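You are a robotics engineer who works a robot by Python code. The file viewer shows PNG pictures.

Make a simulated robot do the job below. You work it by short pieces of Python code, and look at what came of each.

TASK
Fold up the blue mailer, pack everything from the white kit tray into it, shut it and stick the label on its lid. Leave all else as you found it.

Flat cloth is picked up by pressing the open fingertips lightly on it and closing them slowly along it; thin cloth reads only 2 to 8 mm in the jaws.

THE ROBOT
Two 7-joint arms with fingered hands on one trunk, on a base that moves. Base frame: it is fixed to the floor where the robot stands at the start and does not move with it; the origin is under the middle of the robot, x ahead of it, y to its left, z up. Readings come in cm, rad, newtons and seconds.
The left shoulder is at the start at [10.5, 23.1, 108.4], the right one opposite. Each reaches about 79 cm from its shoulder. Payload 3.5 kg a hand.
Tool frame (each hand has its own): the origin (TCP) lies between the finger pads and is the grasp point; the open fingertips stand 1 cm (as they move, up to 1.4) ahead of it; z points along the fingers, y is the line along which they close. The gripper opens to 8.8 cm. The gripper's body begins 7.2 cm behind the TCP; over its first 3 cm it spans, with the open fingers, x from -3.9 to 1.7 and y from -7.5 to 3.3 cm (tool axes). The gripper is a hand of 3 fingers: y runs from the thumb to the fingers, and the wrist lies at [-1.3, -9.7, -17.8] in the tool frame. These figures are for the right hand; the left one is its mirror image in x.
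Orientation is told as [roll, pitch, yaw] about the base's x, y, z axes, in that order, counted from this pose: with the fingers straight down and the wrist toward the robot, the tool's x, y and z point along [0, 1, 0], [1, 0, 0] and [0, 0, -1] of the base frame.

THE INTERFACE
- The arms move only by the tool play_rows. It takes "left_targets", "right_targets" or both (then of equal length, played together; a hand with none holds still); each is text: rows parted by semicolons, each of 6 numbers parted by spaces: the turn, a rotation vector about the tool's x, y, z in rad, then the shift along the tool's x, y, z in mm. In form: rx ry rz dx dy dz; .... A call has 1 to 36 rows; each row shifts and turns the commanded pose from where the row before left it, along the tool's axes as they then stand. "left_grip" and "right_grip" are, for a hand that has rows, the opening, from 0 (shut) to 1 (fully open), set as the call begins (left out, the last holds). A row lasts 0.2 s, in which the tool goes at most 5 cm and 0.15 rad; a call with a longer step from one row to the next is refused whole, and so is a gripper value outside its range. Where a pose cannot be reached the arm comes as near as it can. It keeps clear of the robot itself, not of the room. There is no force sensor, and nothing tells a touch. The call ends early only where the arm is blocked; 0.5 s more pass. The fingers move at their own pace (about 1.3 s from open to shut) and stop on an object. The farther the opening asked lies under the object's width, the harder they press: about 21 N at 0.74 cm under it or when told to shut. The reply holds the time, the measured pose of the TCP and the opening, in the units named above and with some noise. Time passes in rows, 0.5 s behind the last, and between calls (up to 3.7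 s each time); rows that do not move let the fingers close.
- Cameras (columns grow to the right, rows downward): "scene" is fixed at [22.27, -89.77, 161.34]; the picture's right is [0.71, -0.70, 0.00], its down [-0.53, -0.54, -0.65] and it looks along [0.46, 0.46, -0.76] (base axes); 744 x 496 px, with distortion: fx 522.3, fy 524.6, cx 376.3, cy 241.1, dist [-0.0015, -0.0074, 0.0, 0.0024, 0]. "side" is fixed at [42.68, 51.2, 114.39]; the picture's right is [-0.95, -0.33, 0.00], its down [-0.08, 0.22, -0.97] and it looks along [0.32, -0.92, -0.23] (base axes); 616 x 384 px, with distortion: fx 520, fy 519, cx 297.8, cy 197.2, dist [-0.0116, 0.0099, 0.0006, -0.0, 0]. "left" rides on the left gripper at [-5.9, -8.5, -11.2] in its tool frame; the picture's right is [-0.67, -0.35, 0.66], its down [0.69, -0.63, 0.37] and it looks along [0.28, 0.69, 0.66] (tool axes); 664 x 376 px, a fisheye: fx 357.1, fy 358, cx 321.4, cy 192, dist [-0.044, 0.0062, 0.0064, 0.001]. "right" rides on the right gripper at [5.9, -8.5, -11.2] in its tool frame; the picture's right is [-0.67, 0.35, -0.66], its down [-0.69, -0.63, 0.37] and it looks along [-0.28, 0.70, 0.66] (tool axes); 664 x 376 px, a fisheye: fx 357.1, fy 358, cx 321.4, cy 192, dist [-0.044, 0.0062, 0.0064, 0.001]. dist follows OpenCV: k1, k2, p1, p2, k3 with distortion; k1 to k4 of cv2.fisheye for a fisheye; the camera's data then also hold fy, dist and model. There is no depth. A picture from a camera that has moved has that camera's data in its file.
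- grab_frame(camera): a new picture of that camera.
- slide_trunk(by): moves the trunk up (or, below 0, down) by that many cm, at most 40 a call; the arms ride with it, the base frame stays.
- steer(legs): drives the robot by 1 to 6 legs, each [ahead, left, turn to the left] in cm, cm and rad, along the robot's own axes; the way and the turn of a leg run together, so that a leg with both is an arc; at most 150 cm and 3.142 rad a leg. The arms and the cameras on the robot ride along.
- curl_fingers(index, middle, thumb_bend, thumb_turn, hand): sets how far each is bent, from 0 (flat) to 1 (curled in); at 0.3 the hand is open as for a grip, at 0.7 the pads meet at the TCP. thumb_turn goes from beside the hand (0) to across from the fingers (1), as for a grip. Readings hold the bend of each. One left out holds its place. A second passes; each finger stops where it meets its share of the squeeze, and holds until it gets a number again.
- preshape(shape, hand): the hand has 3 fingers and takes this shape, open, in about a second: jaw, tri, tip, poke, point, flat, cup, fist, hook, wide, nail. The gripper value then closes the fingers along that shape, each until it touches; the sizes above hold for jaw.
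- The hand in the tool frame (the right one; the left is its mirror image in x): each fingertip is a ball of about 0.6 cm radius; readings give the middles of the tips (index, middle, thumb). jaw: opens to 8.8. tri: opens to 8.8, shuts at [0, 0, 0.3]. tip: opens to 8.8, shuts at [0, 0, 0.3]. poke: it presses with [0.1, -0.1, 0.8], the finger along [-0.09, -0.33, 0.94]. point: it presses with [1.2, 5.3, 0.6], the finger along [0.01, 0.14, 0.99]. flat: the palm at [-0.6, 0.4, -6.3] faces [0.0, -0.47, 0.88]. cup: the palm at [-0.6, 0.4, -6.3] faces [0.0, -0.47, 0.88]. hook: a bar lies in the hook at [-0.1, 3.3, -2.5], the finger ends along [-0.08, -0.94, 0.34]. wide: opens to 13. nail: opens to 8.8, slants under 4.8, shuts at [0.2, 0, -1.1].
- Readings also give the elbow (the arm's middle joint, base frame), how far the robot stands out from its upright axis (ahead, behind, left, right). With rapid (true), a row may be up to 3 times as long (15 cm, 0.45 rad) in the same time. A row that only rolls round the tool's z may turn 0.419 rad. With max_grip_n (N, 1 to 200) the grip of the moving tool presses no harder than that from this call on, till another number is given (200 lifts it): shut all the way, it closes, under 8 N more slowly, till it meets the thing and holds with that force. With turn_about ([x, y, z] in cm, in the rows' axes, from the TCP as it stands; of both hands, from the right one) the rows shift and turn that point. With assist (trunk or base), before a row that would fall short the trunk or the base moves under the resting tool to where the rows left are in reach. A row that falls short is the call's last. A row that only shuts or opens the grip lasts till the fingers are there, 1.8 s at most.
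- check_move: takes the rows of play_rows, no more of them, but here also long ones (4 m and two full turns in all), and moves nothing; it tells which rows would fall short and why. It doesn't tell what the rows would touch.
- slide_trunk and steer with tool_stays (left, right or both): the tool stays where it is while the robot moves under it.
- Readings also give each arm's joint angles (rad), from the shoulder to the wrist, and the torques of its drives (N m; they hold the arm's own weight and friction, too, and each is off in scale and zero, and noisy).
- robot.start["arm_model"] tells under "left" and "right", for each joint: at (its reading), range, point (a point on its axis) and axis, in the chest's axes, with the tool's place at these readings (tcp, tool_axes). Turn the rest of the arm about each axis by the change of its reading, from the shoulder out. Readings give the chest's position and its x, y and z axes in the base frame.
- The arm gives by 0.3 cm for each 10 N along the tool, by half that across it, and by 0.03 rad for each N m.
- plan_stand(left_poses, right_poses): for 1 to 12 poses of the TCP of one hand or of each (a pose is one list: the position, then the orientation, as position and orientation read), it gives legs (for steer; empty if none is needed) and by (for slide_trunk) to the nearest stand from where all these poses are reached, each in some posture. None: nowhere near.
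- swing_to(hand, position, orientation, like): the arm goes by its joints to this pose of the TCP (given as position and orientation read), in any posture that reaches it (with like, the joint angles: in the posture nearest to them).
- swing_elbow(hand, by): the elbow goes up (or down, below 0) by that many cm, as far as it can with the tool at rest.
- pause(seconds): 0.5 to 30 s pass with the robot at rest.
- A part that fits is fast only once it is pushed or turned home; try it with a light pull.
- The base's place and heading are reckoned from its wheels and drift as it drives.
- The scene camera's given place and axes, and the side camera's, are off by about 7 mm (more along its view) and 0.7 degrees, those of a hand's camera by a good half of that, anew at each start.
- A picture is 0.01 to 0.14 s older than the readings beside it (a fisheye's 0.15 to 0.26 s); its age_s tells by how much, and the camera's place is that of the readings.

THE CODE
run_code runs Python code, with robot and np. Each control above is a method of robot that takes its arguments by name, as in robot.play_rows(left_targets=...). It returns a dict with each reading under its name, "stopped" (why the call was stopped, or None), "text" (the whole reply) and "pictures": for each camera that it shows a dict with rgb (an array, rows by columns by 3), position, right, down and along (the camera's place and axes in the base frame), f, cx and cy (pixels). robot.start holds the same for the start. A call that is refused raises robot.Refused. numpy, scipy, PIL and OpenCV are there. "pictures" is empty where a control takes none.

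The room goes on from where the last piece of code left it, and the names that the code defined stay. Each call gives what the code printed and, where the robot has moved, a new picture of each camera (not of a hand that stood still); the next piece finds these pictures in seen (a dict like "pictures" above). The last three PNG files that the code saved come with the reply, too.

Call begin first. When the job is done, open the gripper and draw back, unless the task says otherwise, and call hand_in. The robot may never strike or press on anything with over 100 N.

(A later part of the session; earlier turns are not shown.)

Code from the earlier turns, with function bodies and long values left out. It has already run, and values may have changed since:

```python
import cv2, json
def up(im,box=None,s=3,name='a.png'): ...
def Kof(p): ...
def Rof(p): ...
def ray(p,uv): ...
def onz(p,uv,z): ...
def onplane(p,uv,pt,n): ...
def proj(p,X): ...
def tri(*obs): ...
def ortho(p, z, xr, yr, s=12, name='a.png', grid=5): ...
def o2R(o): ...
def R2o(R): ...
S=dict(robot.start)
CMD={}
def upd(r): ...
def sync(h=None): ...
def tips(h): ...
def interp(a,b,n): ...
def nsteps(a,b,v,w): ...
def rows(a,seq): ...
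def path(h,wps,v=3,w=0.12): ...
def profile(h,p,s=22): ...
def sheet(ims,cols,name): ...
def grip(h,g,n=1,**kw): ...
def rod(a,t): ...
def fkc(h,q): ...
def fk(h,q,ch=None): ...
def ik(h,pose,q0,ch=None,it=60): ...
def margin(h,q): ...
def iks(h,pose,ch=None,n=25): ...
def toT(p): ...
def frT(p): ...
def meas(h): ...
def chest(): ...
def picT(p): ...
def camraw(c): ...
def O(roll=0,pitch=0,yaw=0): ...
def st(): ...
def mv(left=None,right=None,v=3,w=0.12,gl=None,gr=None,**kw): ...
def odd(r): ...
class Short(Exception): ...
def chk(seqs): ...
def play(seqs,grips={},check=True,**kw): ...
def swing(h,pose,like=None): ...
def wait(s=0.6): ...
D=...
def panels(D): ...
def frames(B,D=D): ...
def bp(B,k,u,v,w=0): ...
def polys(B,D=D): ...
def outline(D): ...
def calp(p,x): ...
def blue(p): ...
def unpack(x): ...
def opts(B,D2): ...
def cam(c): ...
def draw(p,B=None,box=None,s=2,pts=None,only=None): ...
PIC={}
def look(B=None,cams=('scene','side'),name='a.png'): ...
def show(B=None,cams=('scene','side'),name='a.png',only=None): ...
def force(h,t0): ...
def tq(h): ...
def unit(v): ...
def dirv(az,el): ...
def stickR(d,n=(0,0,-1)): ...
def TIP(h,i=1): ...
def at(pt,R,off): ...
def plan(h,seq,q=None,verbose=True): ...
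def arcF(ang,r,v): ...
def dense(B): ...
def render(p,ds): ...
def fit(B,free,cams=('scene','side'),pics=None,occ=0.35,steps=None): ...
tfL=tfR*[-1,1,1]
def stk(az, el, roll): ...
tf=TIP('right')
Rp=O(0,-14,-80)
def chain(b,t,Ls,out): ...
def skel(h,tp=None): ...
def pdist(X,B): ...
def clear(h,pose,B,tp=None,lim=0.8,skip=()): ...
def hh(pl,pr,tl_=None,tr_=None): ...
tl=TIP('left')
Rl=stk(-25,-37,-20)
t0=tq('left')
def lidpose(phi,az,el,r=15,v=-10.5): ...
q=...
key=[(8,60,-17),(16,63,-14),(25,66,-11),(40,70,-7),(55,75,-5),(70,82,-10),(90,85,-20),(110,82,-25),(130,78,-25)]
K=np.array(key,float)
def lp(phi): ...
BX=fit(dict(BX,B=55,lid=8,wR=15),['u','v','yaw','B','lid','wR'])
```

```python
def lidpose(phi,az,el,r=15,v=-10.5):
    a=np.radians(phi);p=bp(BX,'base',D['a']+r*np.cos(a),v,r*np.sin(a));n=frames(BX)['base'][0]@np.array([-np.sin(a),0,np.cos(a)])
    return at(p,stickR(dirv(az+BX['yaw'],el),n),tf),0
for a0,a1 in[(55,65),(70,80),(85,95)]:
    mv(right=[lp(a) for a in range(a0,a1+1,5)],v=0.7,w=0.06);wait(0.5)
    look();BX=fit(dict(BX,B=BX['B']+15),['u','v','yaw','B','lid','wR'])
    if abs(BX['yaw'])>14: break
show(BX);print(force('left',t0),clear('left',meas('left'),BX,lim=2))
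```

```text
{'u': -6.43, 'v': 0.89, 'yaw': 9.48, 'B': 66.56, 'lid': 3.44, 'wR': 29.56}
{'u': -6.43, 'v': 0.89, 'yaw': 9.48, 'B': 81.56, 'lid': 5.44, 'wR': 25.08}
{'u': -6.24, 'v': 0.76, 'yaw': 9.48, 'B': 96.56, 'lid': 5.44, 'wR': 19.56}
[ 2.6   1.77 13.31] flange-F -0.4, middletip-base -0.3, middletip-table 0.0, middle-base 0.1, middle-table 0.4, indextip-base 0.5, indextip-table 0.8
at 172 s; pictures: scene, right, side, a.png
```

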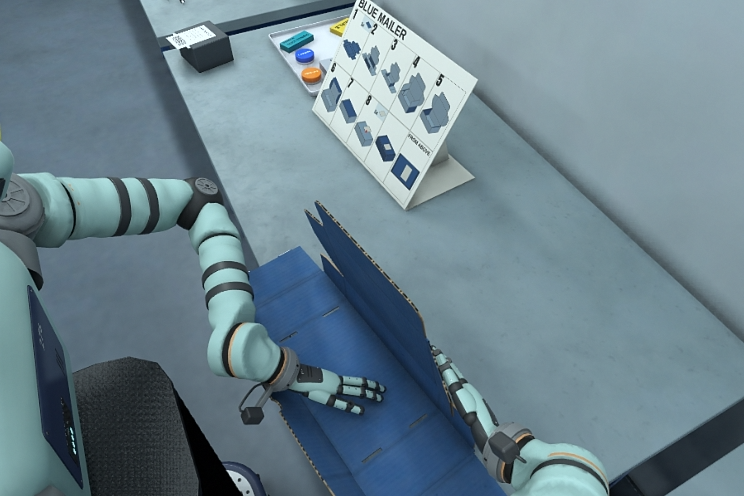

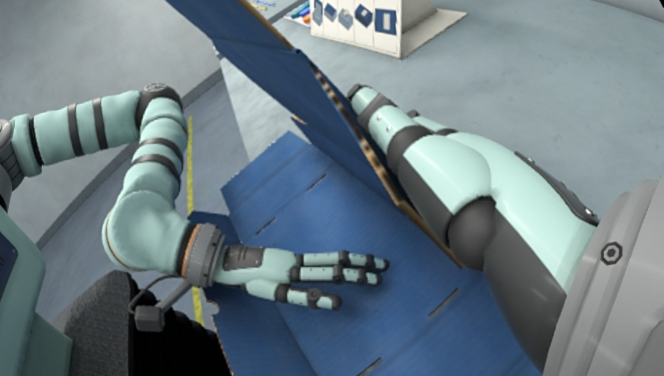

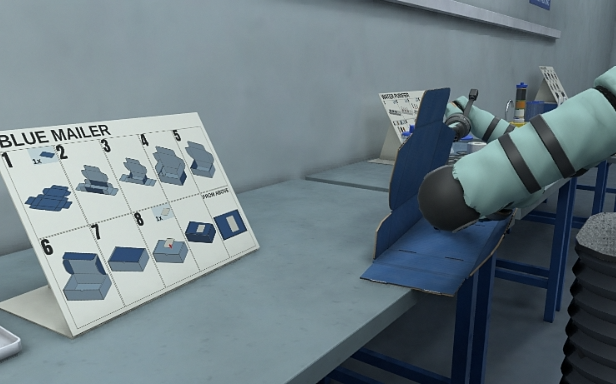

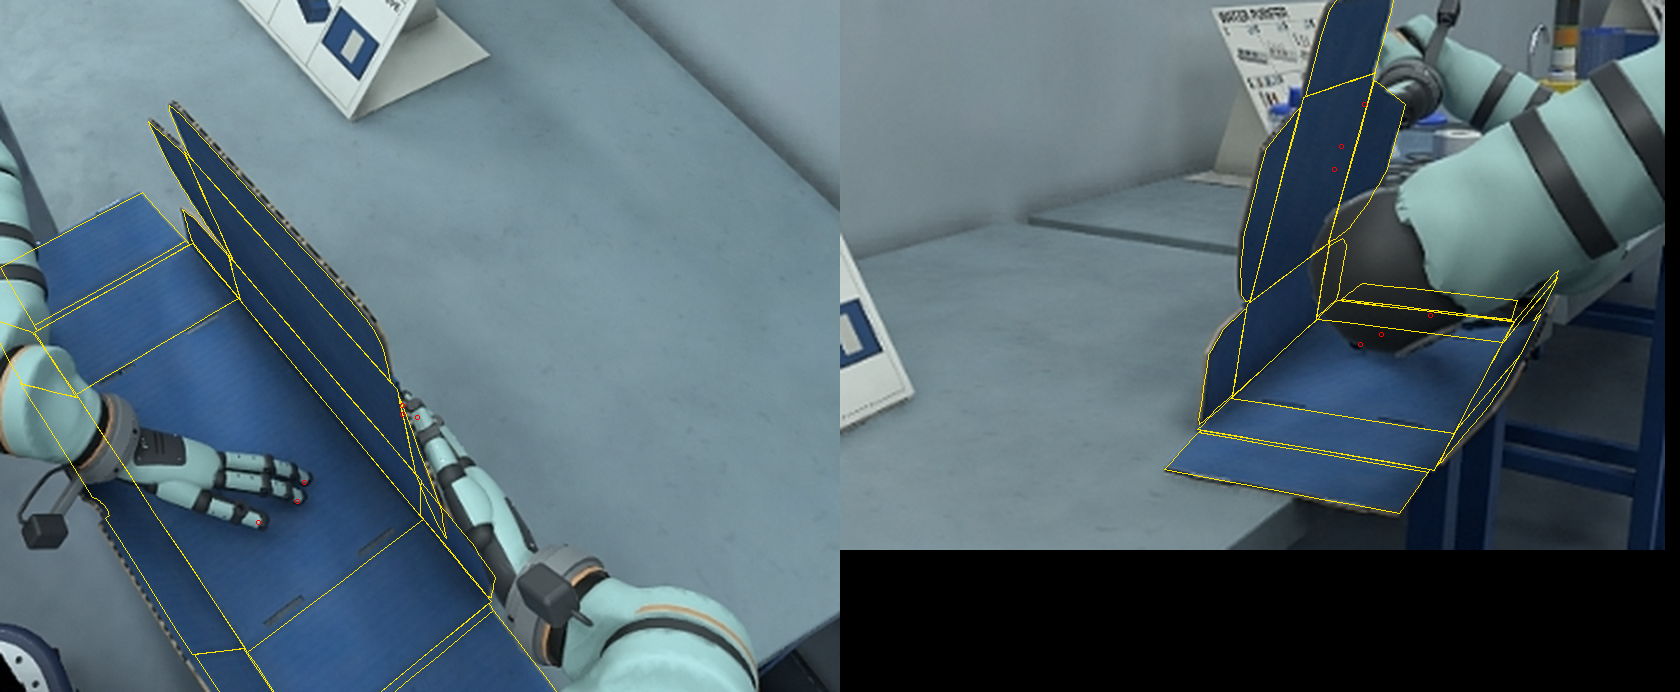

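```python
SDB=(230,40,560,316)
print(clear('left',meas('left'),dict(BX,B=126,lid=5),lim=2.5,skip=('base','table')))
mv(right=[lp(a) for a in range(100,126,5)],v=0.7,w=0.06);wait(1)
look();BX=fit(dict(BX,B=126),['u','v','yaw','B','lid','wR']);show(BX,name='a.png')
mv(right=[lp(a) for a in range(120,64,-5)],v=1.3,w=0.1);wait(1)
look();BX=fit(dict(BX,B=88,lid=0),['u','v','yaw','B','lid','wR']);show(BX,name='b.png')
```

```text
flange-F -0.4, thumb-F 1.3, wrist-F 1.4, palm-F 1.8
{'u': -6.49, 'v': 0.76, 'yaw': 9.48, 'B': 126.0, 'lid': 3.92, 'wR': -2.92}
{'u': -6.49, 'v': 0.76, 'yaw': 9.48, 'B': 88.0, 'lid': 1.44, 'wR': 18.2}
at 183 s; pictures: scene, right, side, a.png, b.png
```

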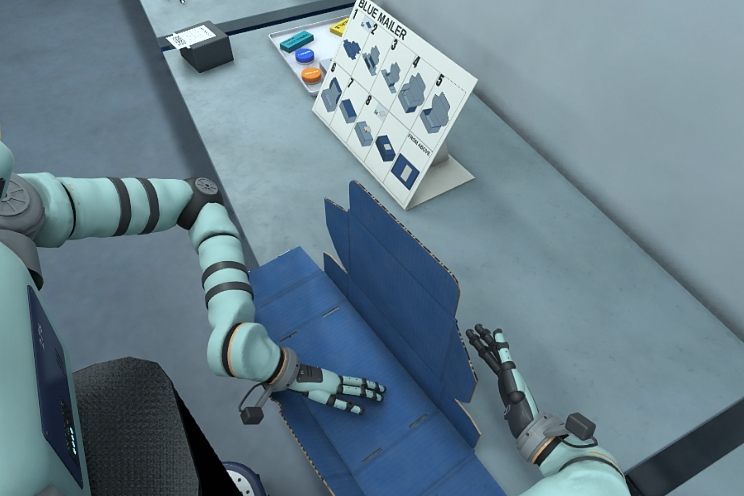

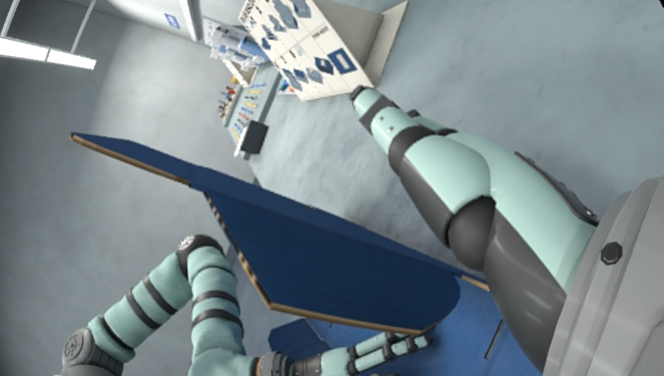

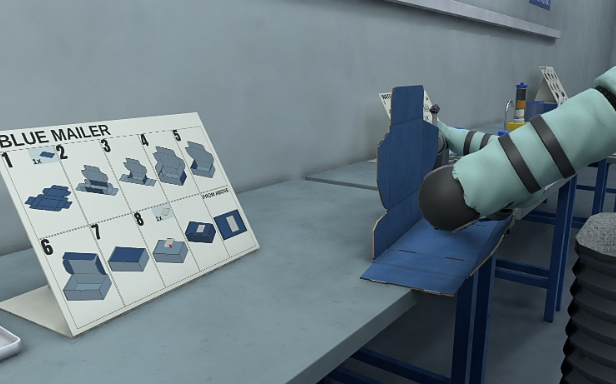

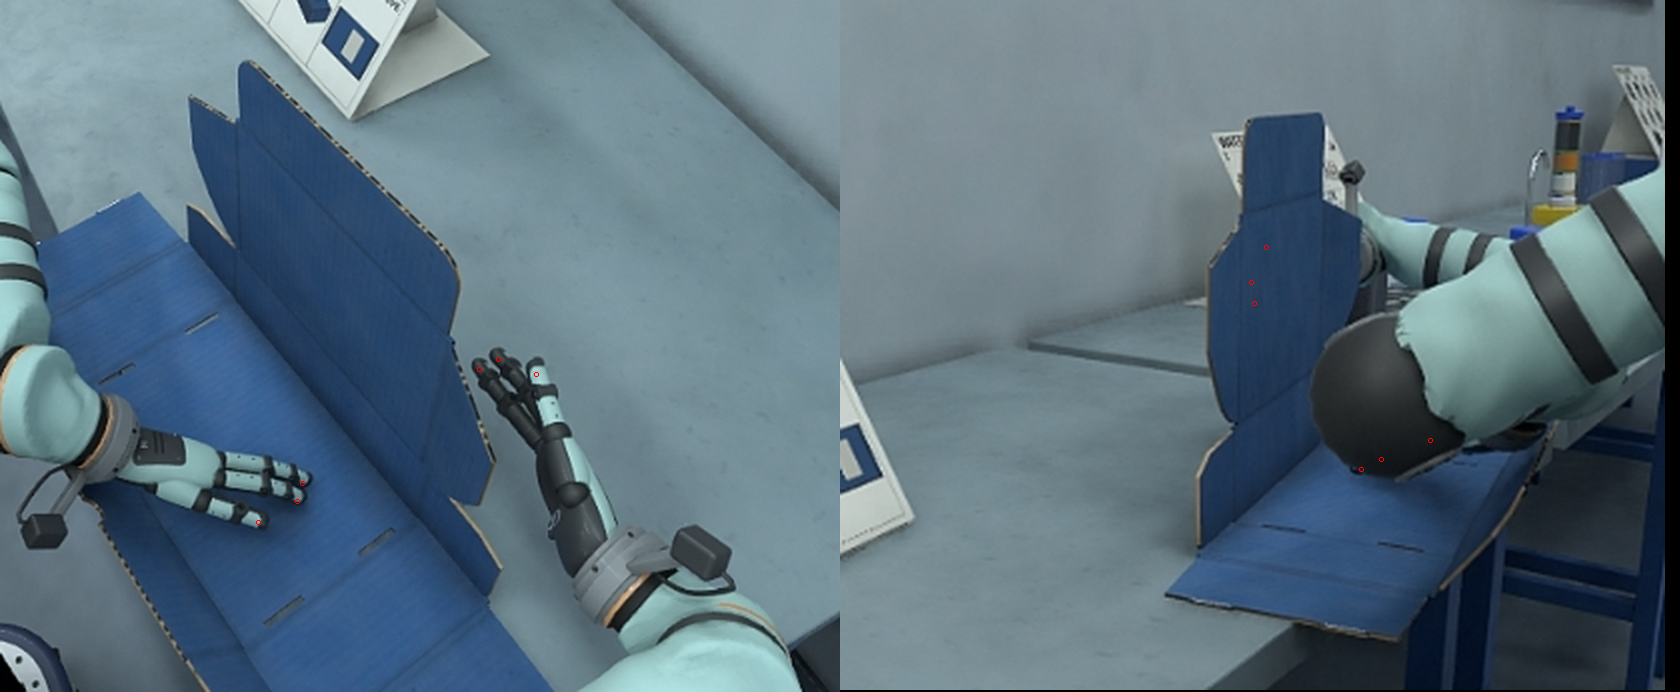

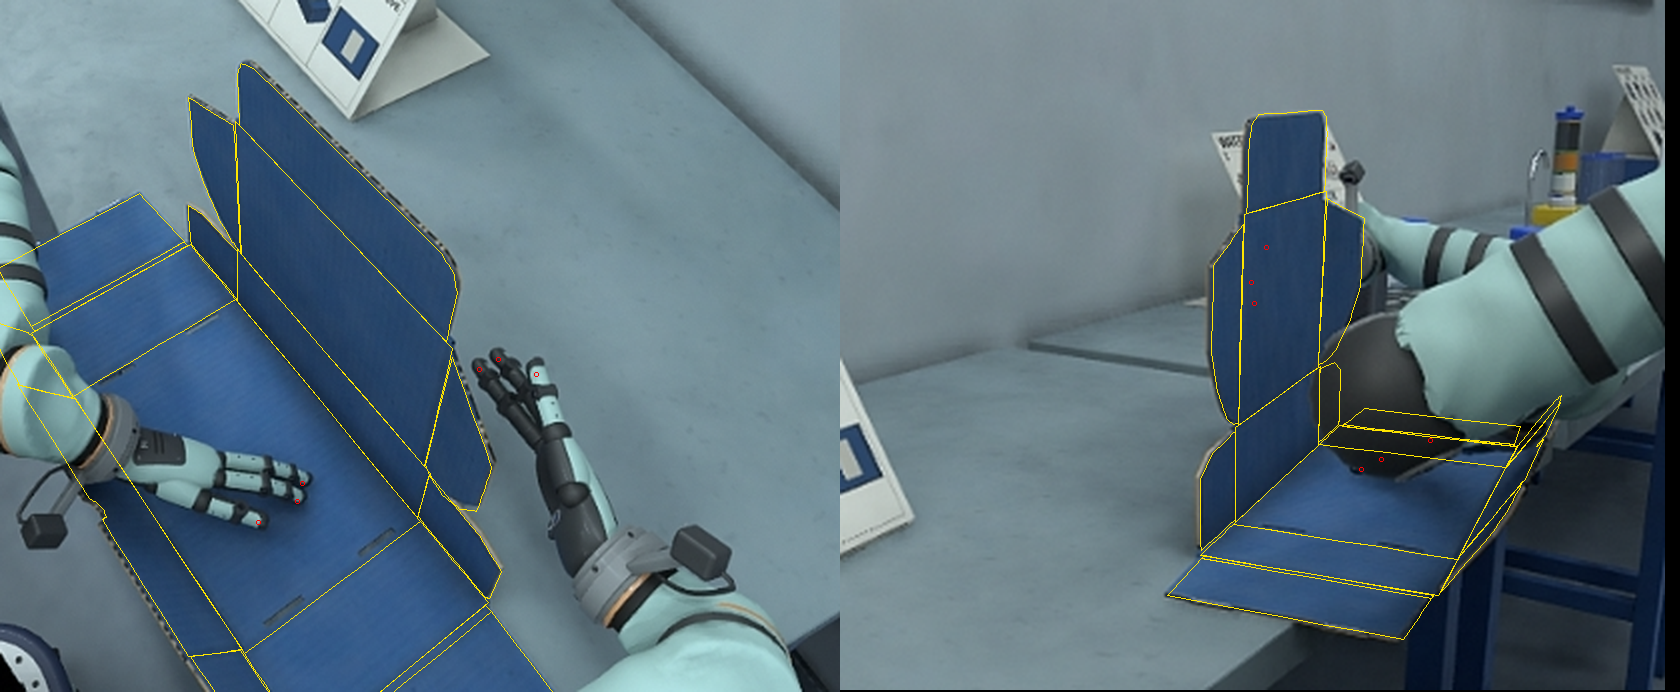

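```python
def RB(): return frames(BX)['base'][0]
def LB(u,v,w): return bp(BX,'base',u,v,w)
def sweep(h,wps,B=None,tp=None,lim=0.6,skip=(),v=3):
    bad=[]
    for i,ps in enumerate(path(h,wps,v)):
        c=clear(h,ps,B or BX,tp,lim,skip)
        if c: bad.append((i,c))
    return bad
mv(left=at((-4,-3,91),Rl,tl),v=1.5)
w=[at((10,-15,96),stk(80,-18,100),tf),at((7,-25,99),stk(55,-25,70),tf),at((-10,-24,100),stk(35,-30,20),tf),at((-23,-8,92),stk(35,-30,0),tf)]
print(sweep('right',w));plan('right',path('right',w))
mv(left=((-12,8,95),O(0,0,-60)),right=w)
upd(robot.preshape(shape='jaw',hand='left'))
look();BX=fit(BX,['u','v','yaw','F','B','wR'])
Rpin=RB()@O(0,0,-88)
print(clear('left',(LB(1,3,1),Rpin),dict(BX,F=127),lim=2,skip=('base','table')))
mv(left=[(LB(1,3,13),Rpin),(LB(1,3,2),Rpin)],gl=0.85,v=2);wait();t0=tq('left')
mv(left=(LB(1,3,0.4),Rpin),v=0.6);print(force('left',t0));st()
look(BX)
```

```text
[]
ik fail at 14 of 22 0.031 [-1.12  1.59  1.05  2.48  1.78 -0.52  0.45]
Traceback (most recent call last):
  File "code31", line 13, in <module>
    mv(left=((-12,8,95),O(0,0,-60)),right=w)
    ~~^^^^^^^^^^^^^^^^^^^^^^^^^^^^^^^^^^^^^^
  File "code8", line 26, in mv
    return play(seqs,{'left':gl,'right':gr},**kw)
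  File "code10", line 20, in play
    if not ok: raise Short('check: '+t[:900])
               ^^^^^^^^^^^^^^^^^^^^^^^^^^^^^^
Short: check: right hand would fall short: row 15, 16, 17, 18, 19, 20, 21, 22 (row 15: joint 4 at its end (1 is at the shoulder); short by 1.1 cm and 0.052 rad; the last pose is in reach with the trunk moved by 15.0 cm; with assist the robot looks for a place from which the rows are in reach)
left fingertips at the last pose, as now bent (base frame): [[46.0, -57.6, 96.9], [48.1, -58.0, 96.5], [43.0, -54.8, 98.7]]
right fingertips at the last pose, as now bent (base frame): [[28.4, -59.7, 92.1], [29.8, -61.2, 91.6], [24.3, -58.4, 93.4]]
at 185 s; pictures: scene, left, side
```

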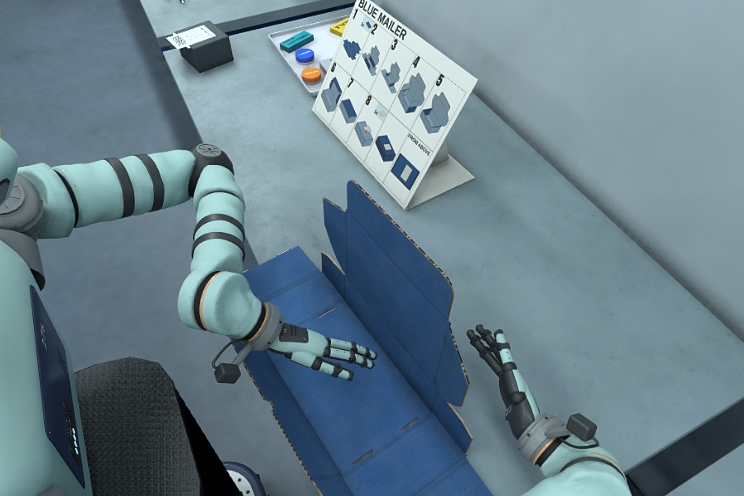

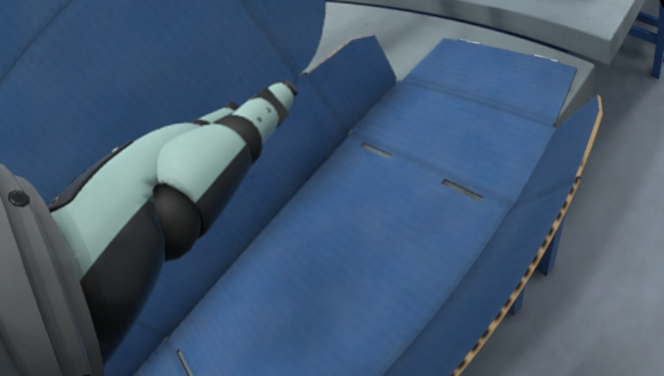

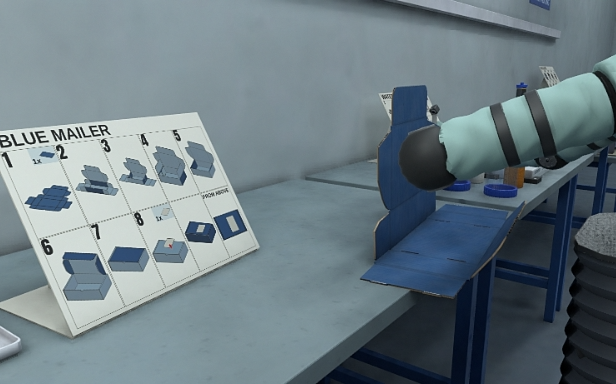

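```python
r=upd(robot.slide_trunk(by=11));sync();print(r['stopped'],chest()[0]);st()
w=[at((9,-20,104),stk(70,-25,90),tf),at((2,-26,100),stk(55,-30,50),tf),at((-11,-22,96),stk(45,-35,10),tf),at((-22,-6,89),stk(42,-33,0),tf)]
print(sweep('right',w));plan('right',path('right',w))
mv(left=((-12,8,98),O(0,0,-60)),right=w)
upd(robot.preshape(shape='jaw',hand='left'))
look();BX=fit(BX,['u','v','yaw','F','B','wR'])
Rpin=RB()@O(0,0,-88)
print(clear('left',(LB(1,3,1),Rpin),dict(BX,F=127),lim=2,skip=('base','table')))
mv(left=[(LB(1,3,13),Rpin),(LB(1,3,2),Rpin)],gl=0.85,v=2);wait();t0=tq('left')
mv(left=(LB(1,3,0.4),Rpin),v=0.6);print(force('left',t0));st()
look(BX)
```

```text
None [-52.02   0.82 124.36]
left [-12.92  -2.38 100.11] [-15.9  -2.2 -12. ] err [0. 0. 0.] w 8.06 q [ 0.95  0.52 -1.06  2.17  1.04 -1.81  2.01] elb [-22.9   33.67 109.5 ]
right [  3.87 -12.08 109.02] [102.6  21.7  48.8] err [0. 0. 0.] w 8.07 q [ 1.1   0.39 -0.08  0.37  2.72 -2.28  1.11] elb [-18.64 -28.2  114.04]
[]
right ok margin 0.06 lowest elbow/wrist 95.4 [-0.69 -0.17 -0.22  2.44  0.85 -1.49 -0.5 ]
{'u': -7.68, 'v': 1.13, 'yaw': 8.22, 'F': 59.08, 'B': 86.48, 'wR': 18.76}

[ 2.48  1.6  11.03]
left [-7.03  4.28 81.18] [  0.   -0.7 -79.7] err [0.09 0.04 0.58] w 7.39 q [ 0.83  0.55 -1.13  1.41  1.58 -0.9  -0.39] elb [-25.47  35.57 106.98]
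right [-29.23 -11.41  86.44] [ 0.2 -7.7 41.8] err [-0.21 -0.39  0.26] w 8.07 q [-0.59  0.21 -0.35  2.46  0.75 -1.3  -0.15] elb [-64.85 -27.48  99.1 ]
at 198 s; pictures: scene, right, left, side, a.png
```

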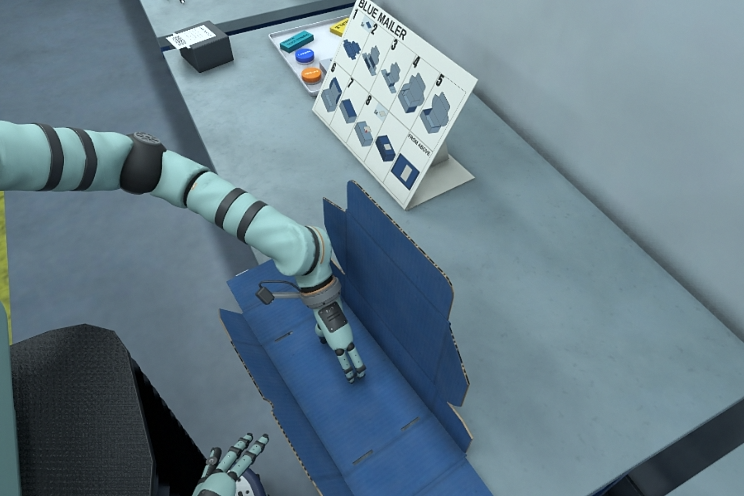

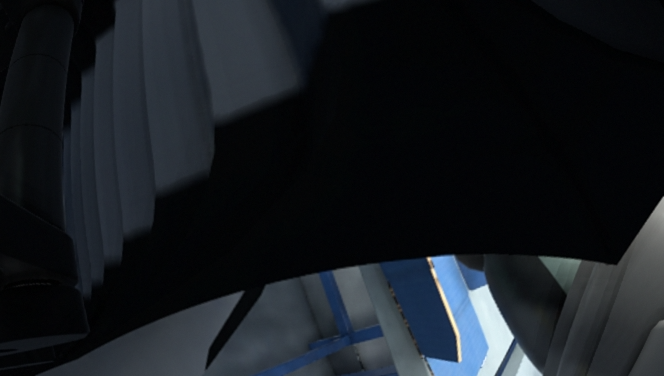

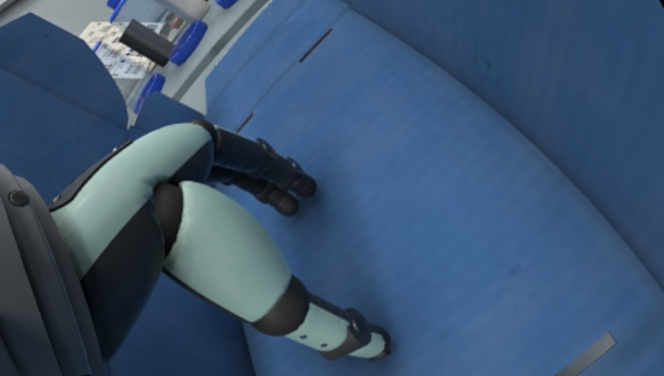

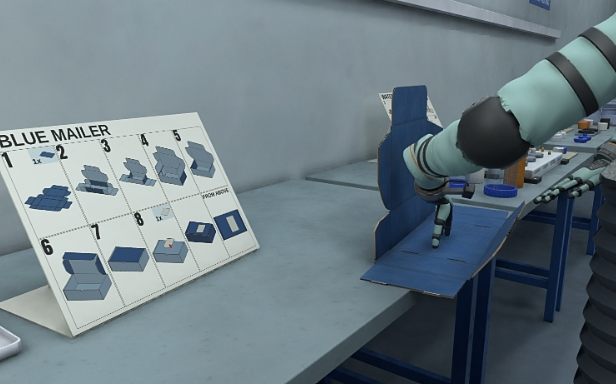

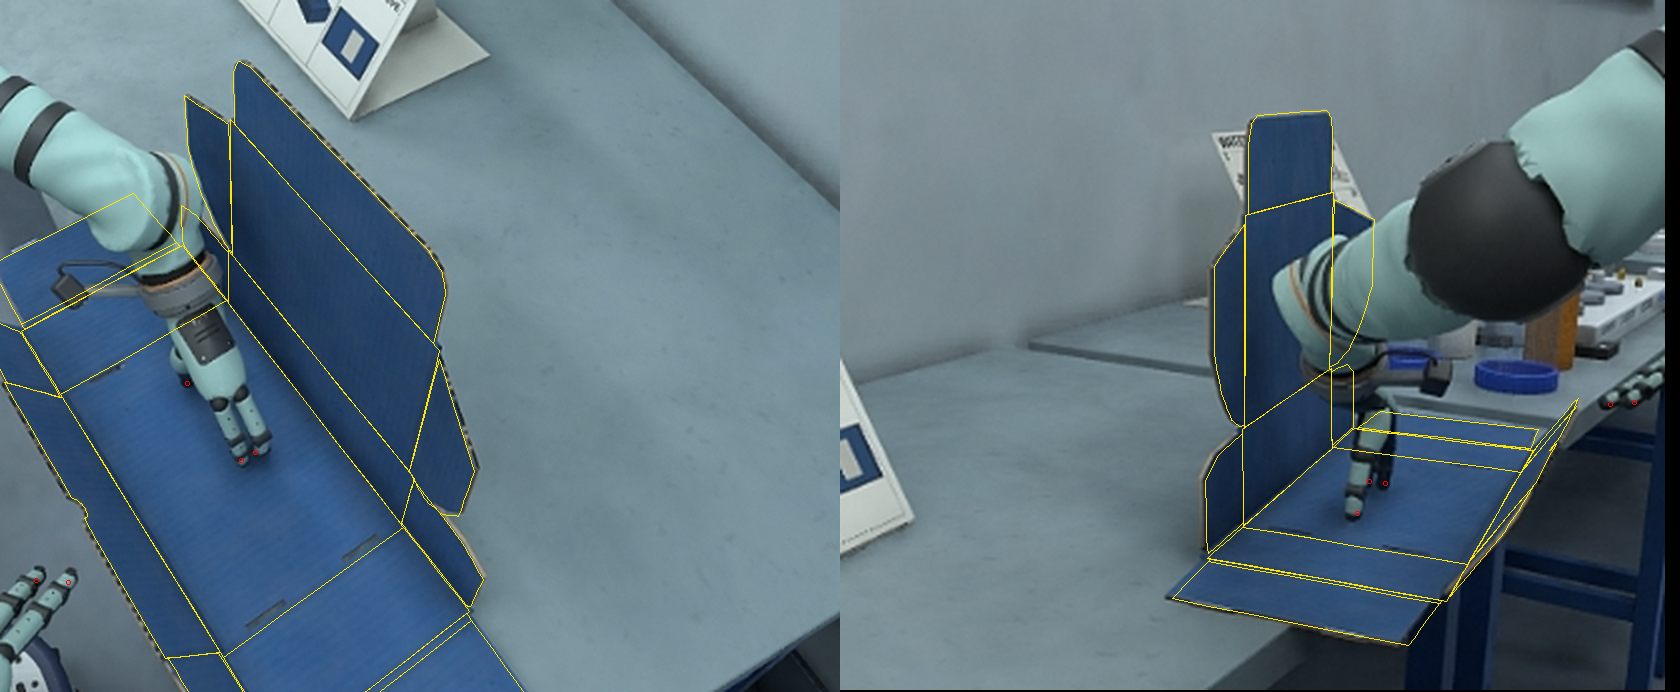

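```python
_pd=pdist
def pdist(X,B):
    o=_pd(X,B);c=chest()[0]
    o['torso']=np.hypot(np.maximum(0,X[:,0]-(c[0]+15)),np.maximum(0,np.abs(X[:,1]-c[1])-17));return o
Rs=stk(62,-28,0);tf=TIP('right')
def arcF(ang,r,v): a=np.radians(ang);return LB(-D['a']-r*np.cos(a),v,r*np.sin(a))
mv(right=[at((-22,-6,88),stk(62,-30,0),tf)],v=1.5)
print(clear('right',CMD['right'],BX,lim=3))
w=[at(arcF(35,9,-2.5),Rs,tf),at(arcF(45,6.3,-2.5),Rs,tf)]
print(sweep('right',w,v=1.5))
mv(right=w,v=1.5)
mv(left=(LB(1,3,0.25),Rpin))
print(hh(CMD['left'],at(arcF(121,6.3,-2.5),Rs,tf)),clear('right',at(arcF(121,6.3,-2.5),Rs,tf),dict(BX,F=128)))
mv(right=[at(arcF(a,6.3,-2.5),Rs,tf) for a in list(range(50,121,10))],v=0.7);wait(1)
look();BX=fit(dict(BX,F=126),['u','v','yaw','F']);show(BX,name='b.png')
mv(right=[at(arcF(a,6.3,-2.5),Rs,tf) for a in range(110,59,-10)],v=1);wait(1)
look();BX=fit(dict(BX,F=86),['u','v','yaw','F']);show(BX,name='a.png')
```

```text
cam-torso 1.5, middletip-F 2.3, middle-F 2.5
[(1, 'cam-torso 0.0'), (2, 'cam-torso -0.7'), (3, 'cam-torso -0.9'), (4, 'cam-torso -0.8'), (5, 'cam-torso -0.3, middle-F 0.4')]
('index', 'middletip', np.float64(4.4)) middletip-F 0.0, middle-F 0.4
{'u': -7.62, 'v': 1.19, 'yaw': 8.46, 'F': 120.0}
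{'u': -7.62, 'v': 1.07, 'yaw': 8.46, 'F': 84.0}
at 210 s; pictures: scene, right, side, b.png, a.png
```

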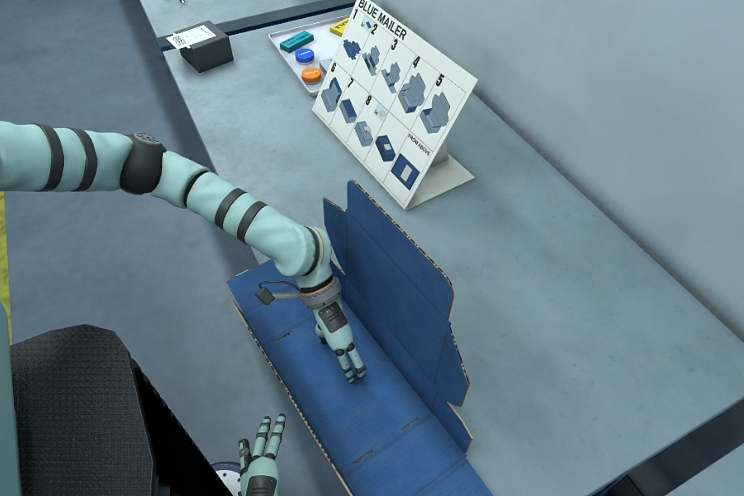

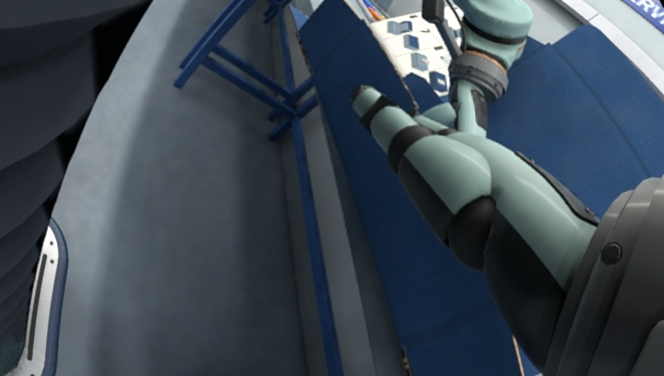

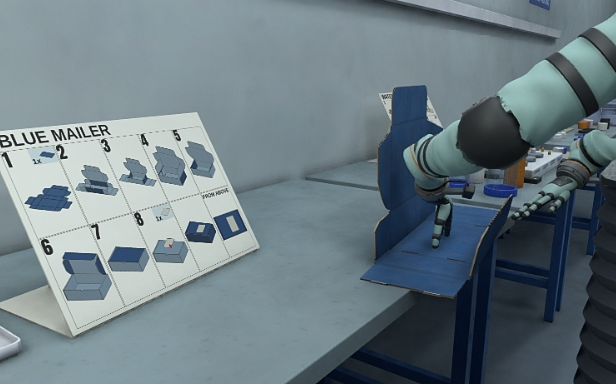

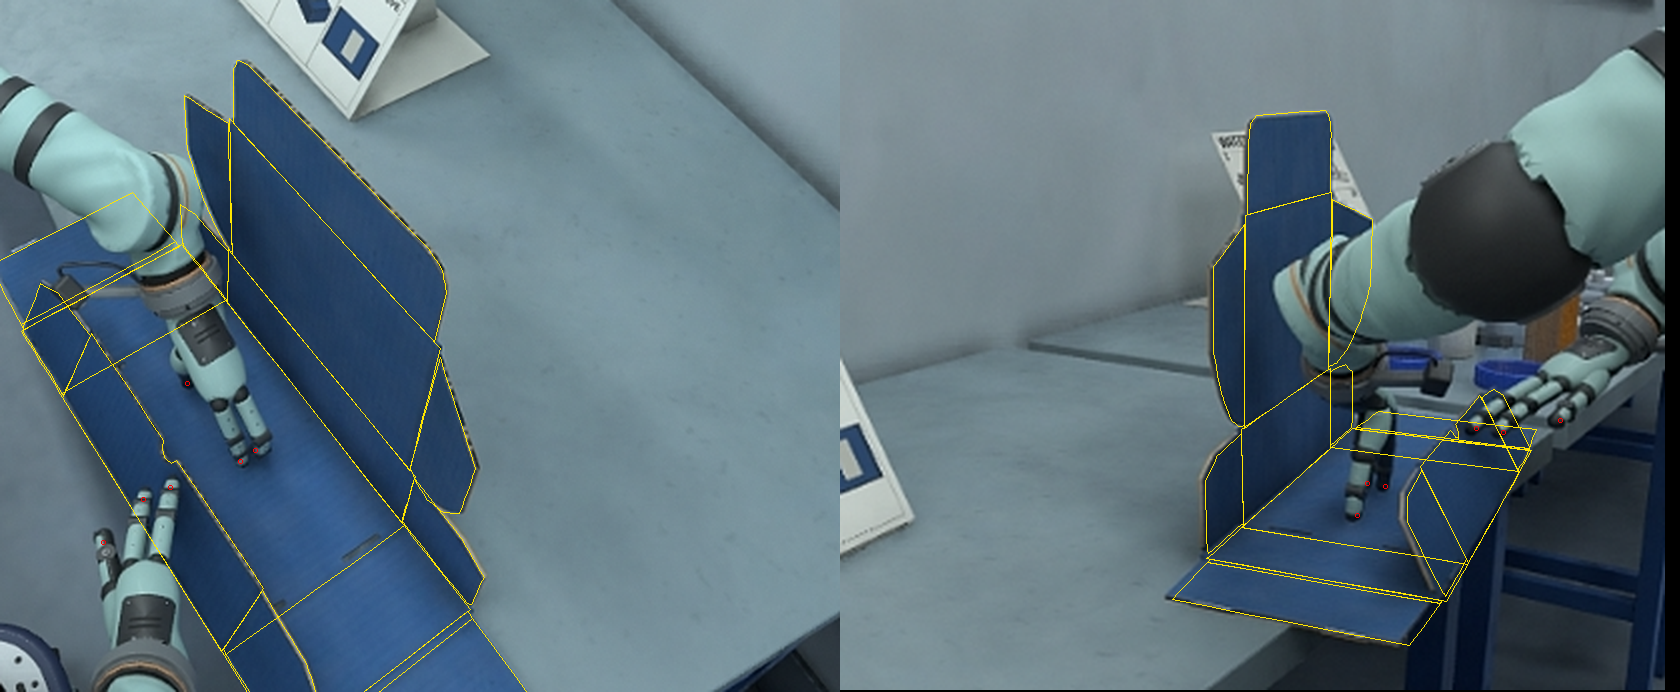

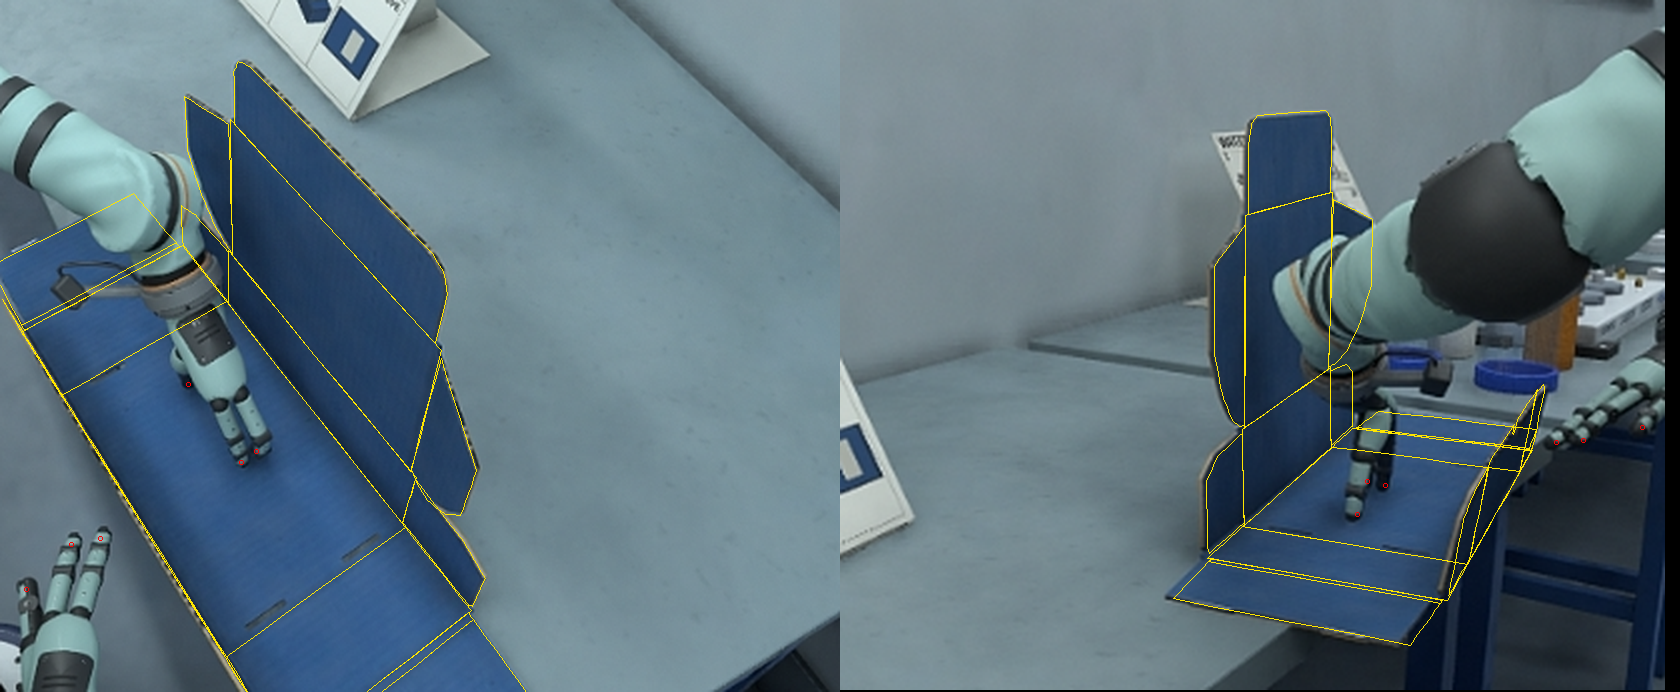

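```python
mv(right=[at(arcF(a,6.3,-2.5),Rs,tf) for a in [70,80,90,100,110,118,124.5]],v=1);wait(0.6)
mv(right=[at(arcF(a,6.3,-2.5),Rs,tf) for a in range(110,69,-10)],v=1.2)
def earpt(k,e,h=3.8,r=6.3,off=0.75):
    f=1 if k[1]=='B' else -1;s=1 if k[2]=='L' else -1
    return bp({**BX,k:e},k,f*(D['a']+h),s*(D['eb']+r),-off)
for az0,az1,el,ro in[(90,80,-35,60),(85,70,-35,30),(85,70,-45,30),(80,65,-30,0)]:
    print('---',az0,az1,el,ro);q=None
    for e in(-12,20,60,90,132):
        ps=at(earpt('eBR',e),stk(BX['yaw']+np.interp(e,[0,130],[az0,az1]),el,ro),tf)
        q,er=ik('right',ps,S['right_joint angles'] if q is None else q)
        print(e,clear('right',ps,{**BX,'eBR':max(e,0)},lim=0.7),'| ik',round(er,3),round(margin('right',q),2))
```

```text
--- 90 80 -35 60
-12 indextip-eBR 0.2, index-eBR 0.4 | ik 0.282 0.03
20 index-eBR -0.7, indextip-eBR -0.4, middletip-eBR 0.0, middle-eBR 0.3 | ik 0.113 0.03
60 indextip-eBR -0.7, index-eBR -0.4, middletip-eBR 0.0, middle-eBR 0.3 | ik 0.119 0.03
90 indextip-eBR -0.3, index-eBR -0.0, middletip-eBR 0.0, middle-eBR 0.3 | ik 0.214 0.03
132 middletip-eBR -0.0, middle-eBR 0.1, indextip-eBR 0.4, index-eBR 0.5 | ik 0.252 0.03
--- 85 70 -35 30
-12 indextip-eBR -0.5, index-eBR -0.4 | ik 0.168 0.03
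20 index-eBR -0.3, middletip-eBR 0.0, indextip-eBR 0.2, middle-eBR 0.2 | ik 0.013 0.03
60 index-eBR -0.8, indextip-eBR -0.5, middletip-eBR 0.0, middle-eBR 0.2 | ik 0.197 0.03
90 indextip-eBR -0.2, index-eBR -0.0, middletip-eBR -0.0, middle-eBR 0.2 | ik 0.303 0.03
132 middletip-eBR -0.0, middle-eBR 0.1 | ik 0.361 0.03
--- 85 70 -45 30
-12 indextip-eBR -0.4, index-eBR -0.4 | ik 0.076 0.11
20 index-eBR -0.2, middletip-eBR 0.0, middle-eBR 0.1, indextip-eBR 0.2 | ik 0.087 0.03
60 index-eBR -0.7, indextip-eBR -0.3, middletip-eBR 0.0, middle-eBR 0.2 | ik 0.268 0.03
90 indextip-eBR -0.5, index-eBR -0.3, middletip-eBR -0.0, middle-eBR 0.1 | ik 0.368 0.03
132 middletip-eBR -0.0, middle-eBR 0.0, indextip-eBR 0.7 | ik 0.411 0.03
--- 80 65 -30 0
-12 indextip-eBR -0.7, index-eBR -0.7 | ik 0.135 0.03
20 middle-eBR -0.0, middletip-eBR 0.0, index-eBR 0.3, indextip-eBR 0.3 | ik 0.034 0.03
60 indextip-eBR -0.5, index-eBR -0.4, middletip-eBR -0.0, middle-eBR 0.1 | ik 0.219 0.03
90 middletip-eBR -0.0, indextip-eBR 0.2, middle-eBR 0.2, index-eBR 0.4 | ik 0.33 0.03
132 middletip-eBR -0.0, middle-eBR 0.2 | ik 0.396 0.03
at 216 s; pictures: scene, right, side
```

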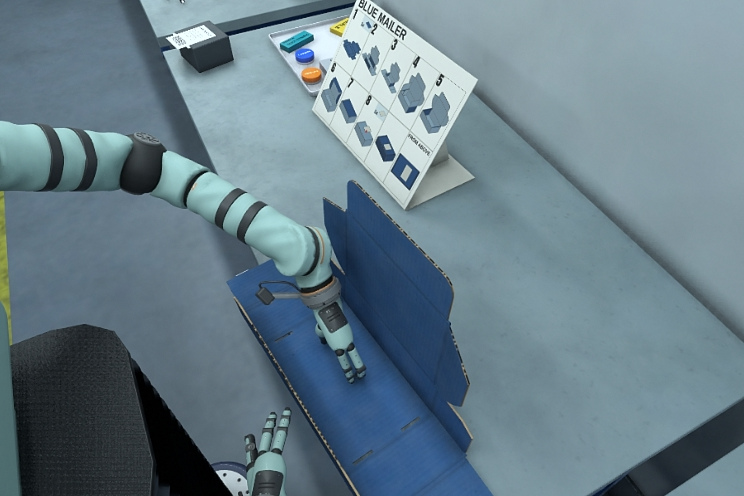

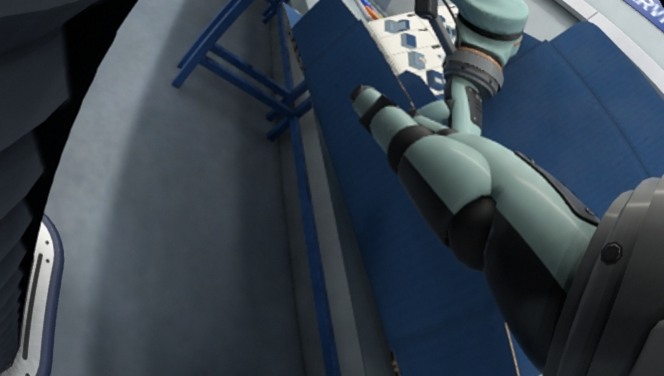

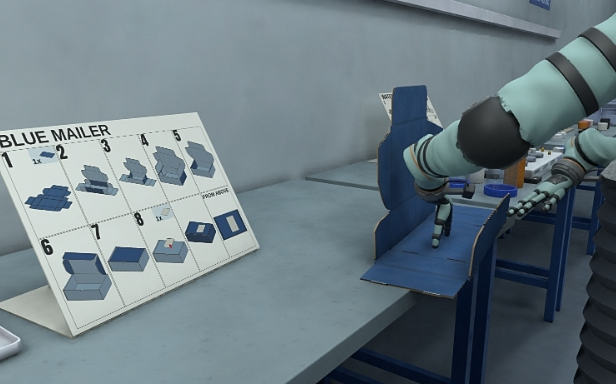

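```python
w=[at(arcF(70,9,-4)+[0,0,3],stk(65,-30,0),tf),at((-8,-24,97),stk(65,-35,10),tf),at((0,-26,97),stk(70,-35,20),tf)]
print(sweep('right',w));mv(right=w)
r=upd(robot.slide_trunk(by=-10,tool_stays='both'));print(r['stopped'],odd(r),chest()[0]);st()
look();BX=fit(BX,['u','v','yaw','F','B','wR']);show(BX)
def ep(e): return at(earpt('eBR',e),stk(BX['yaw']+np.interp(e,[0,130],[82,68]),-36,25),tf)
w=[(ep(-22)[0]+[0,-3,3],ep(-22)[1]),ep(-22)]+[ep(e) for e in range(-10,131,10)]
print(sweep('right',w[:2]));plan('right',path('right',w));print(chk({'right':path('right',w)}))
```

```text
[]
None {} [-49.25   0.71 114.3 ]
left [-6.94  4.17 81.13] [  0.1  -0.8 -79.9] err [ 0.18 -0.08  0.68] w 7.34 q [ 1.    0.75 -1.07  1.81  1.56 -1.06 -0.01] elb [-21.34  39.73 100.8 ]
right [ -6.   -32.7   95.56] [16.3 -4.4 57.2] err [-0.24 -0.1   0.26] w 8.07 q [ 0.46  1.18 -0.03  1.68  2.42 -1.76 -0.03] elb [-34.2  -50.07 104.11]
{'u': -7.62, 'v': 1.07, 'yaw': 8.46, 'F': 86.56, 'B': 86.48, 'wR': 19.24}
[(5, 'indextip-eBR 0.2, index-eBR 0.4'), (6, 'indextip-eBR 0.5, index-eBR 0.5')]
right ok margin 0.47 lowest elbow/wrist 93.9 [ 0.5   0.77 -0.37  1.83  1.88 -1.54  0.12]
(True, 'every row is in reach\nright fingertips at the last pose, as now bent (base frame): [[47.1, -66.2, 85.7], [48.6, -66.9, 84.4], [43.6, -67.3, 88.3]]')
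at 221 s; pictures: scene, right, side, a.png
```

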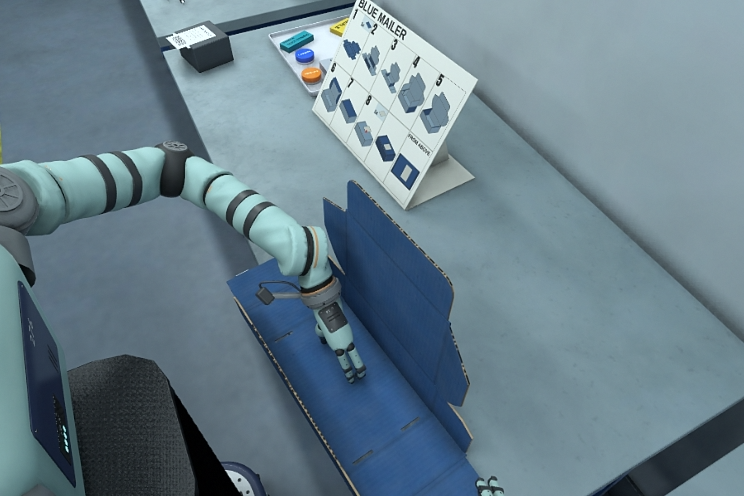

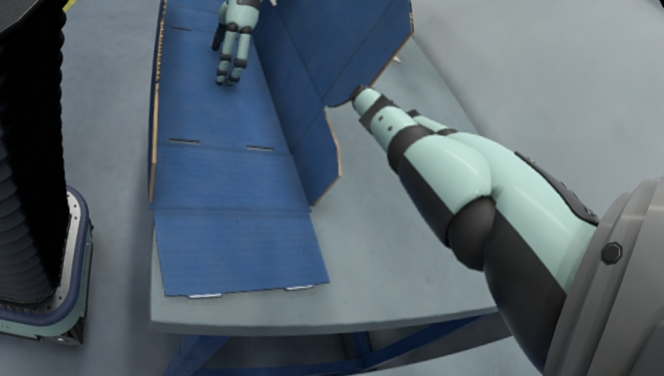

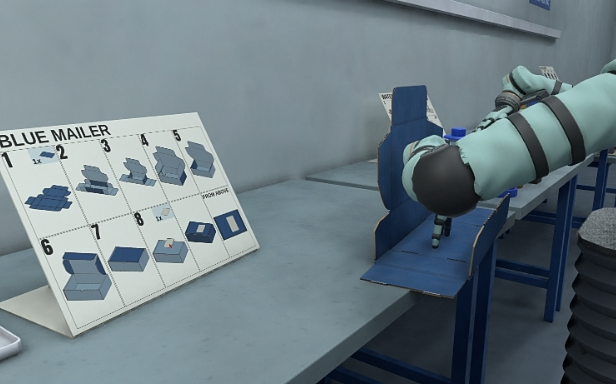

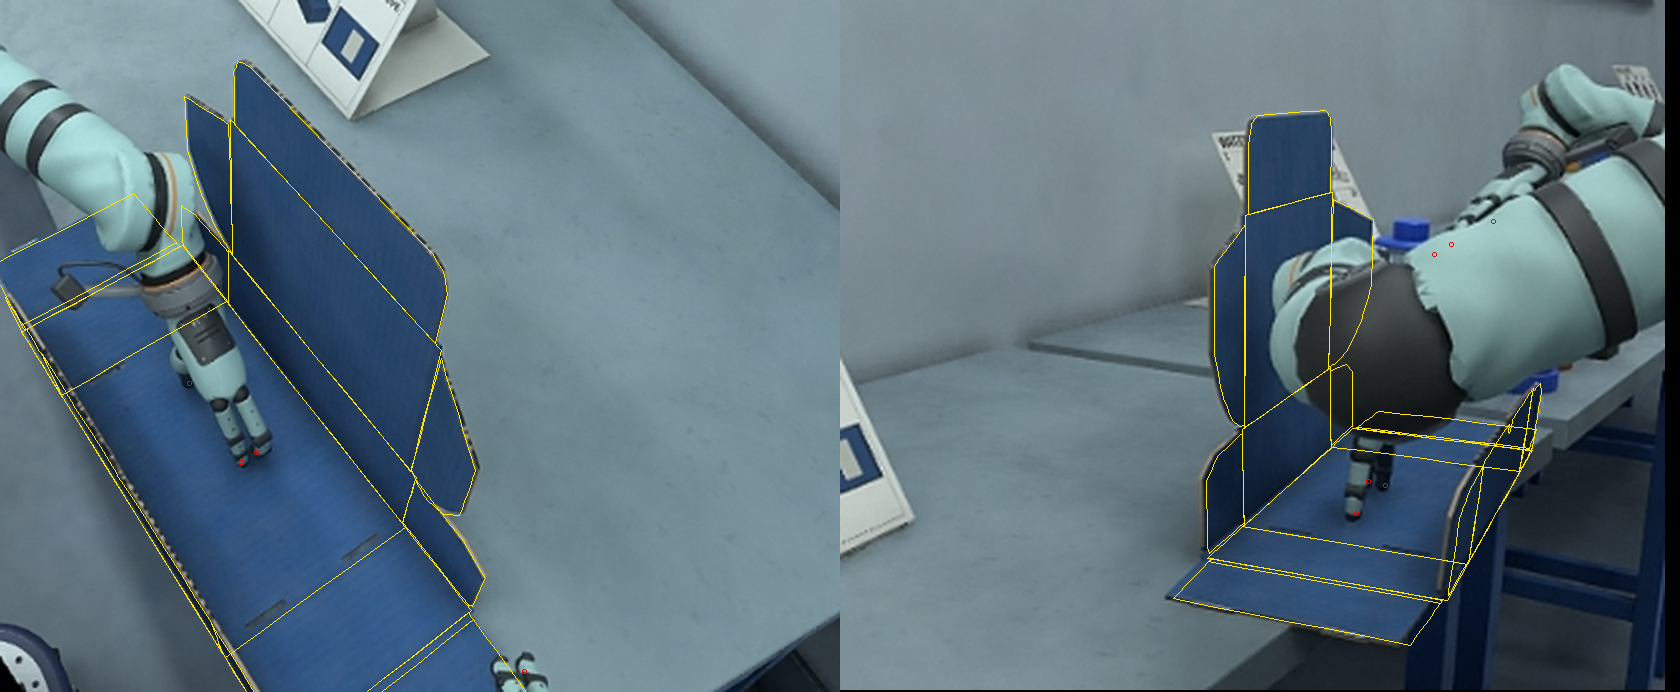

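```python
w=[(ep(-32)[0]+[0,-4,4],ep(-32)[1]),ep(-32)]
print(sweep('right',w));mv(right=w,v=2)
mv(right=[ep(e) for e in range(-20,131,10)],v=0.7);wait(0.8)
look(dict(BX,eBR=130),name='b.png')
mv(right=[ep(e) for e in range(120,59,-10)],v=1.2);wait(0.8)
look(dict(BX,eBR=90),('scene','right'))
```

```text
[(6, 'thumbtip-eBR 0.5')]
at 235 s; pictures: scene, right, side, b.png, a.png
```

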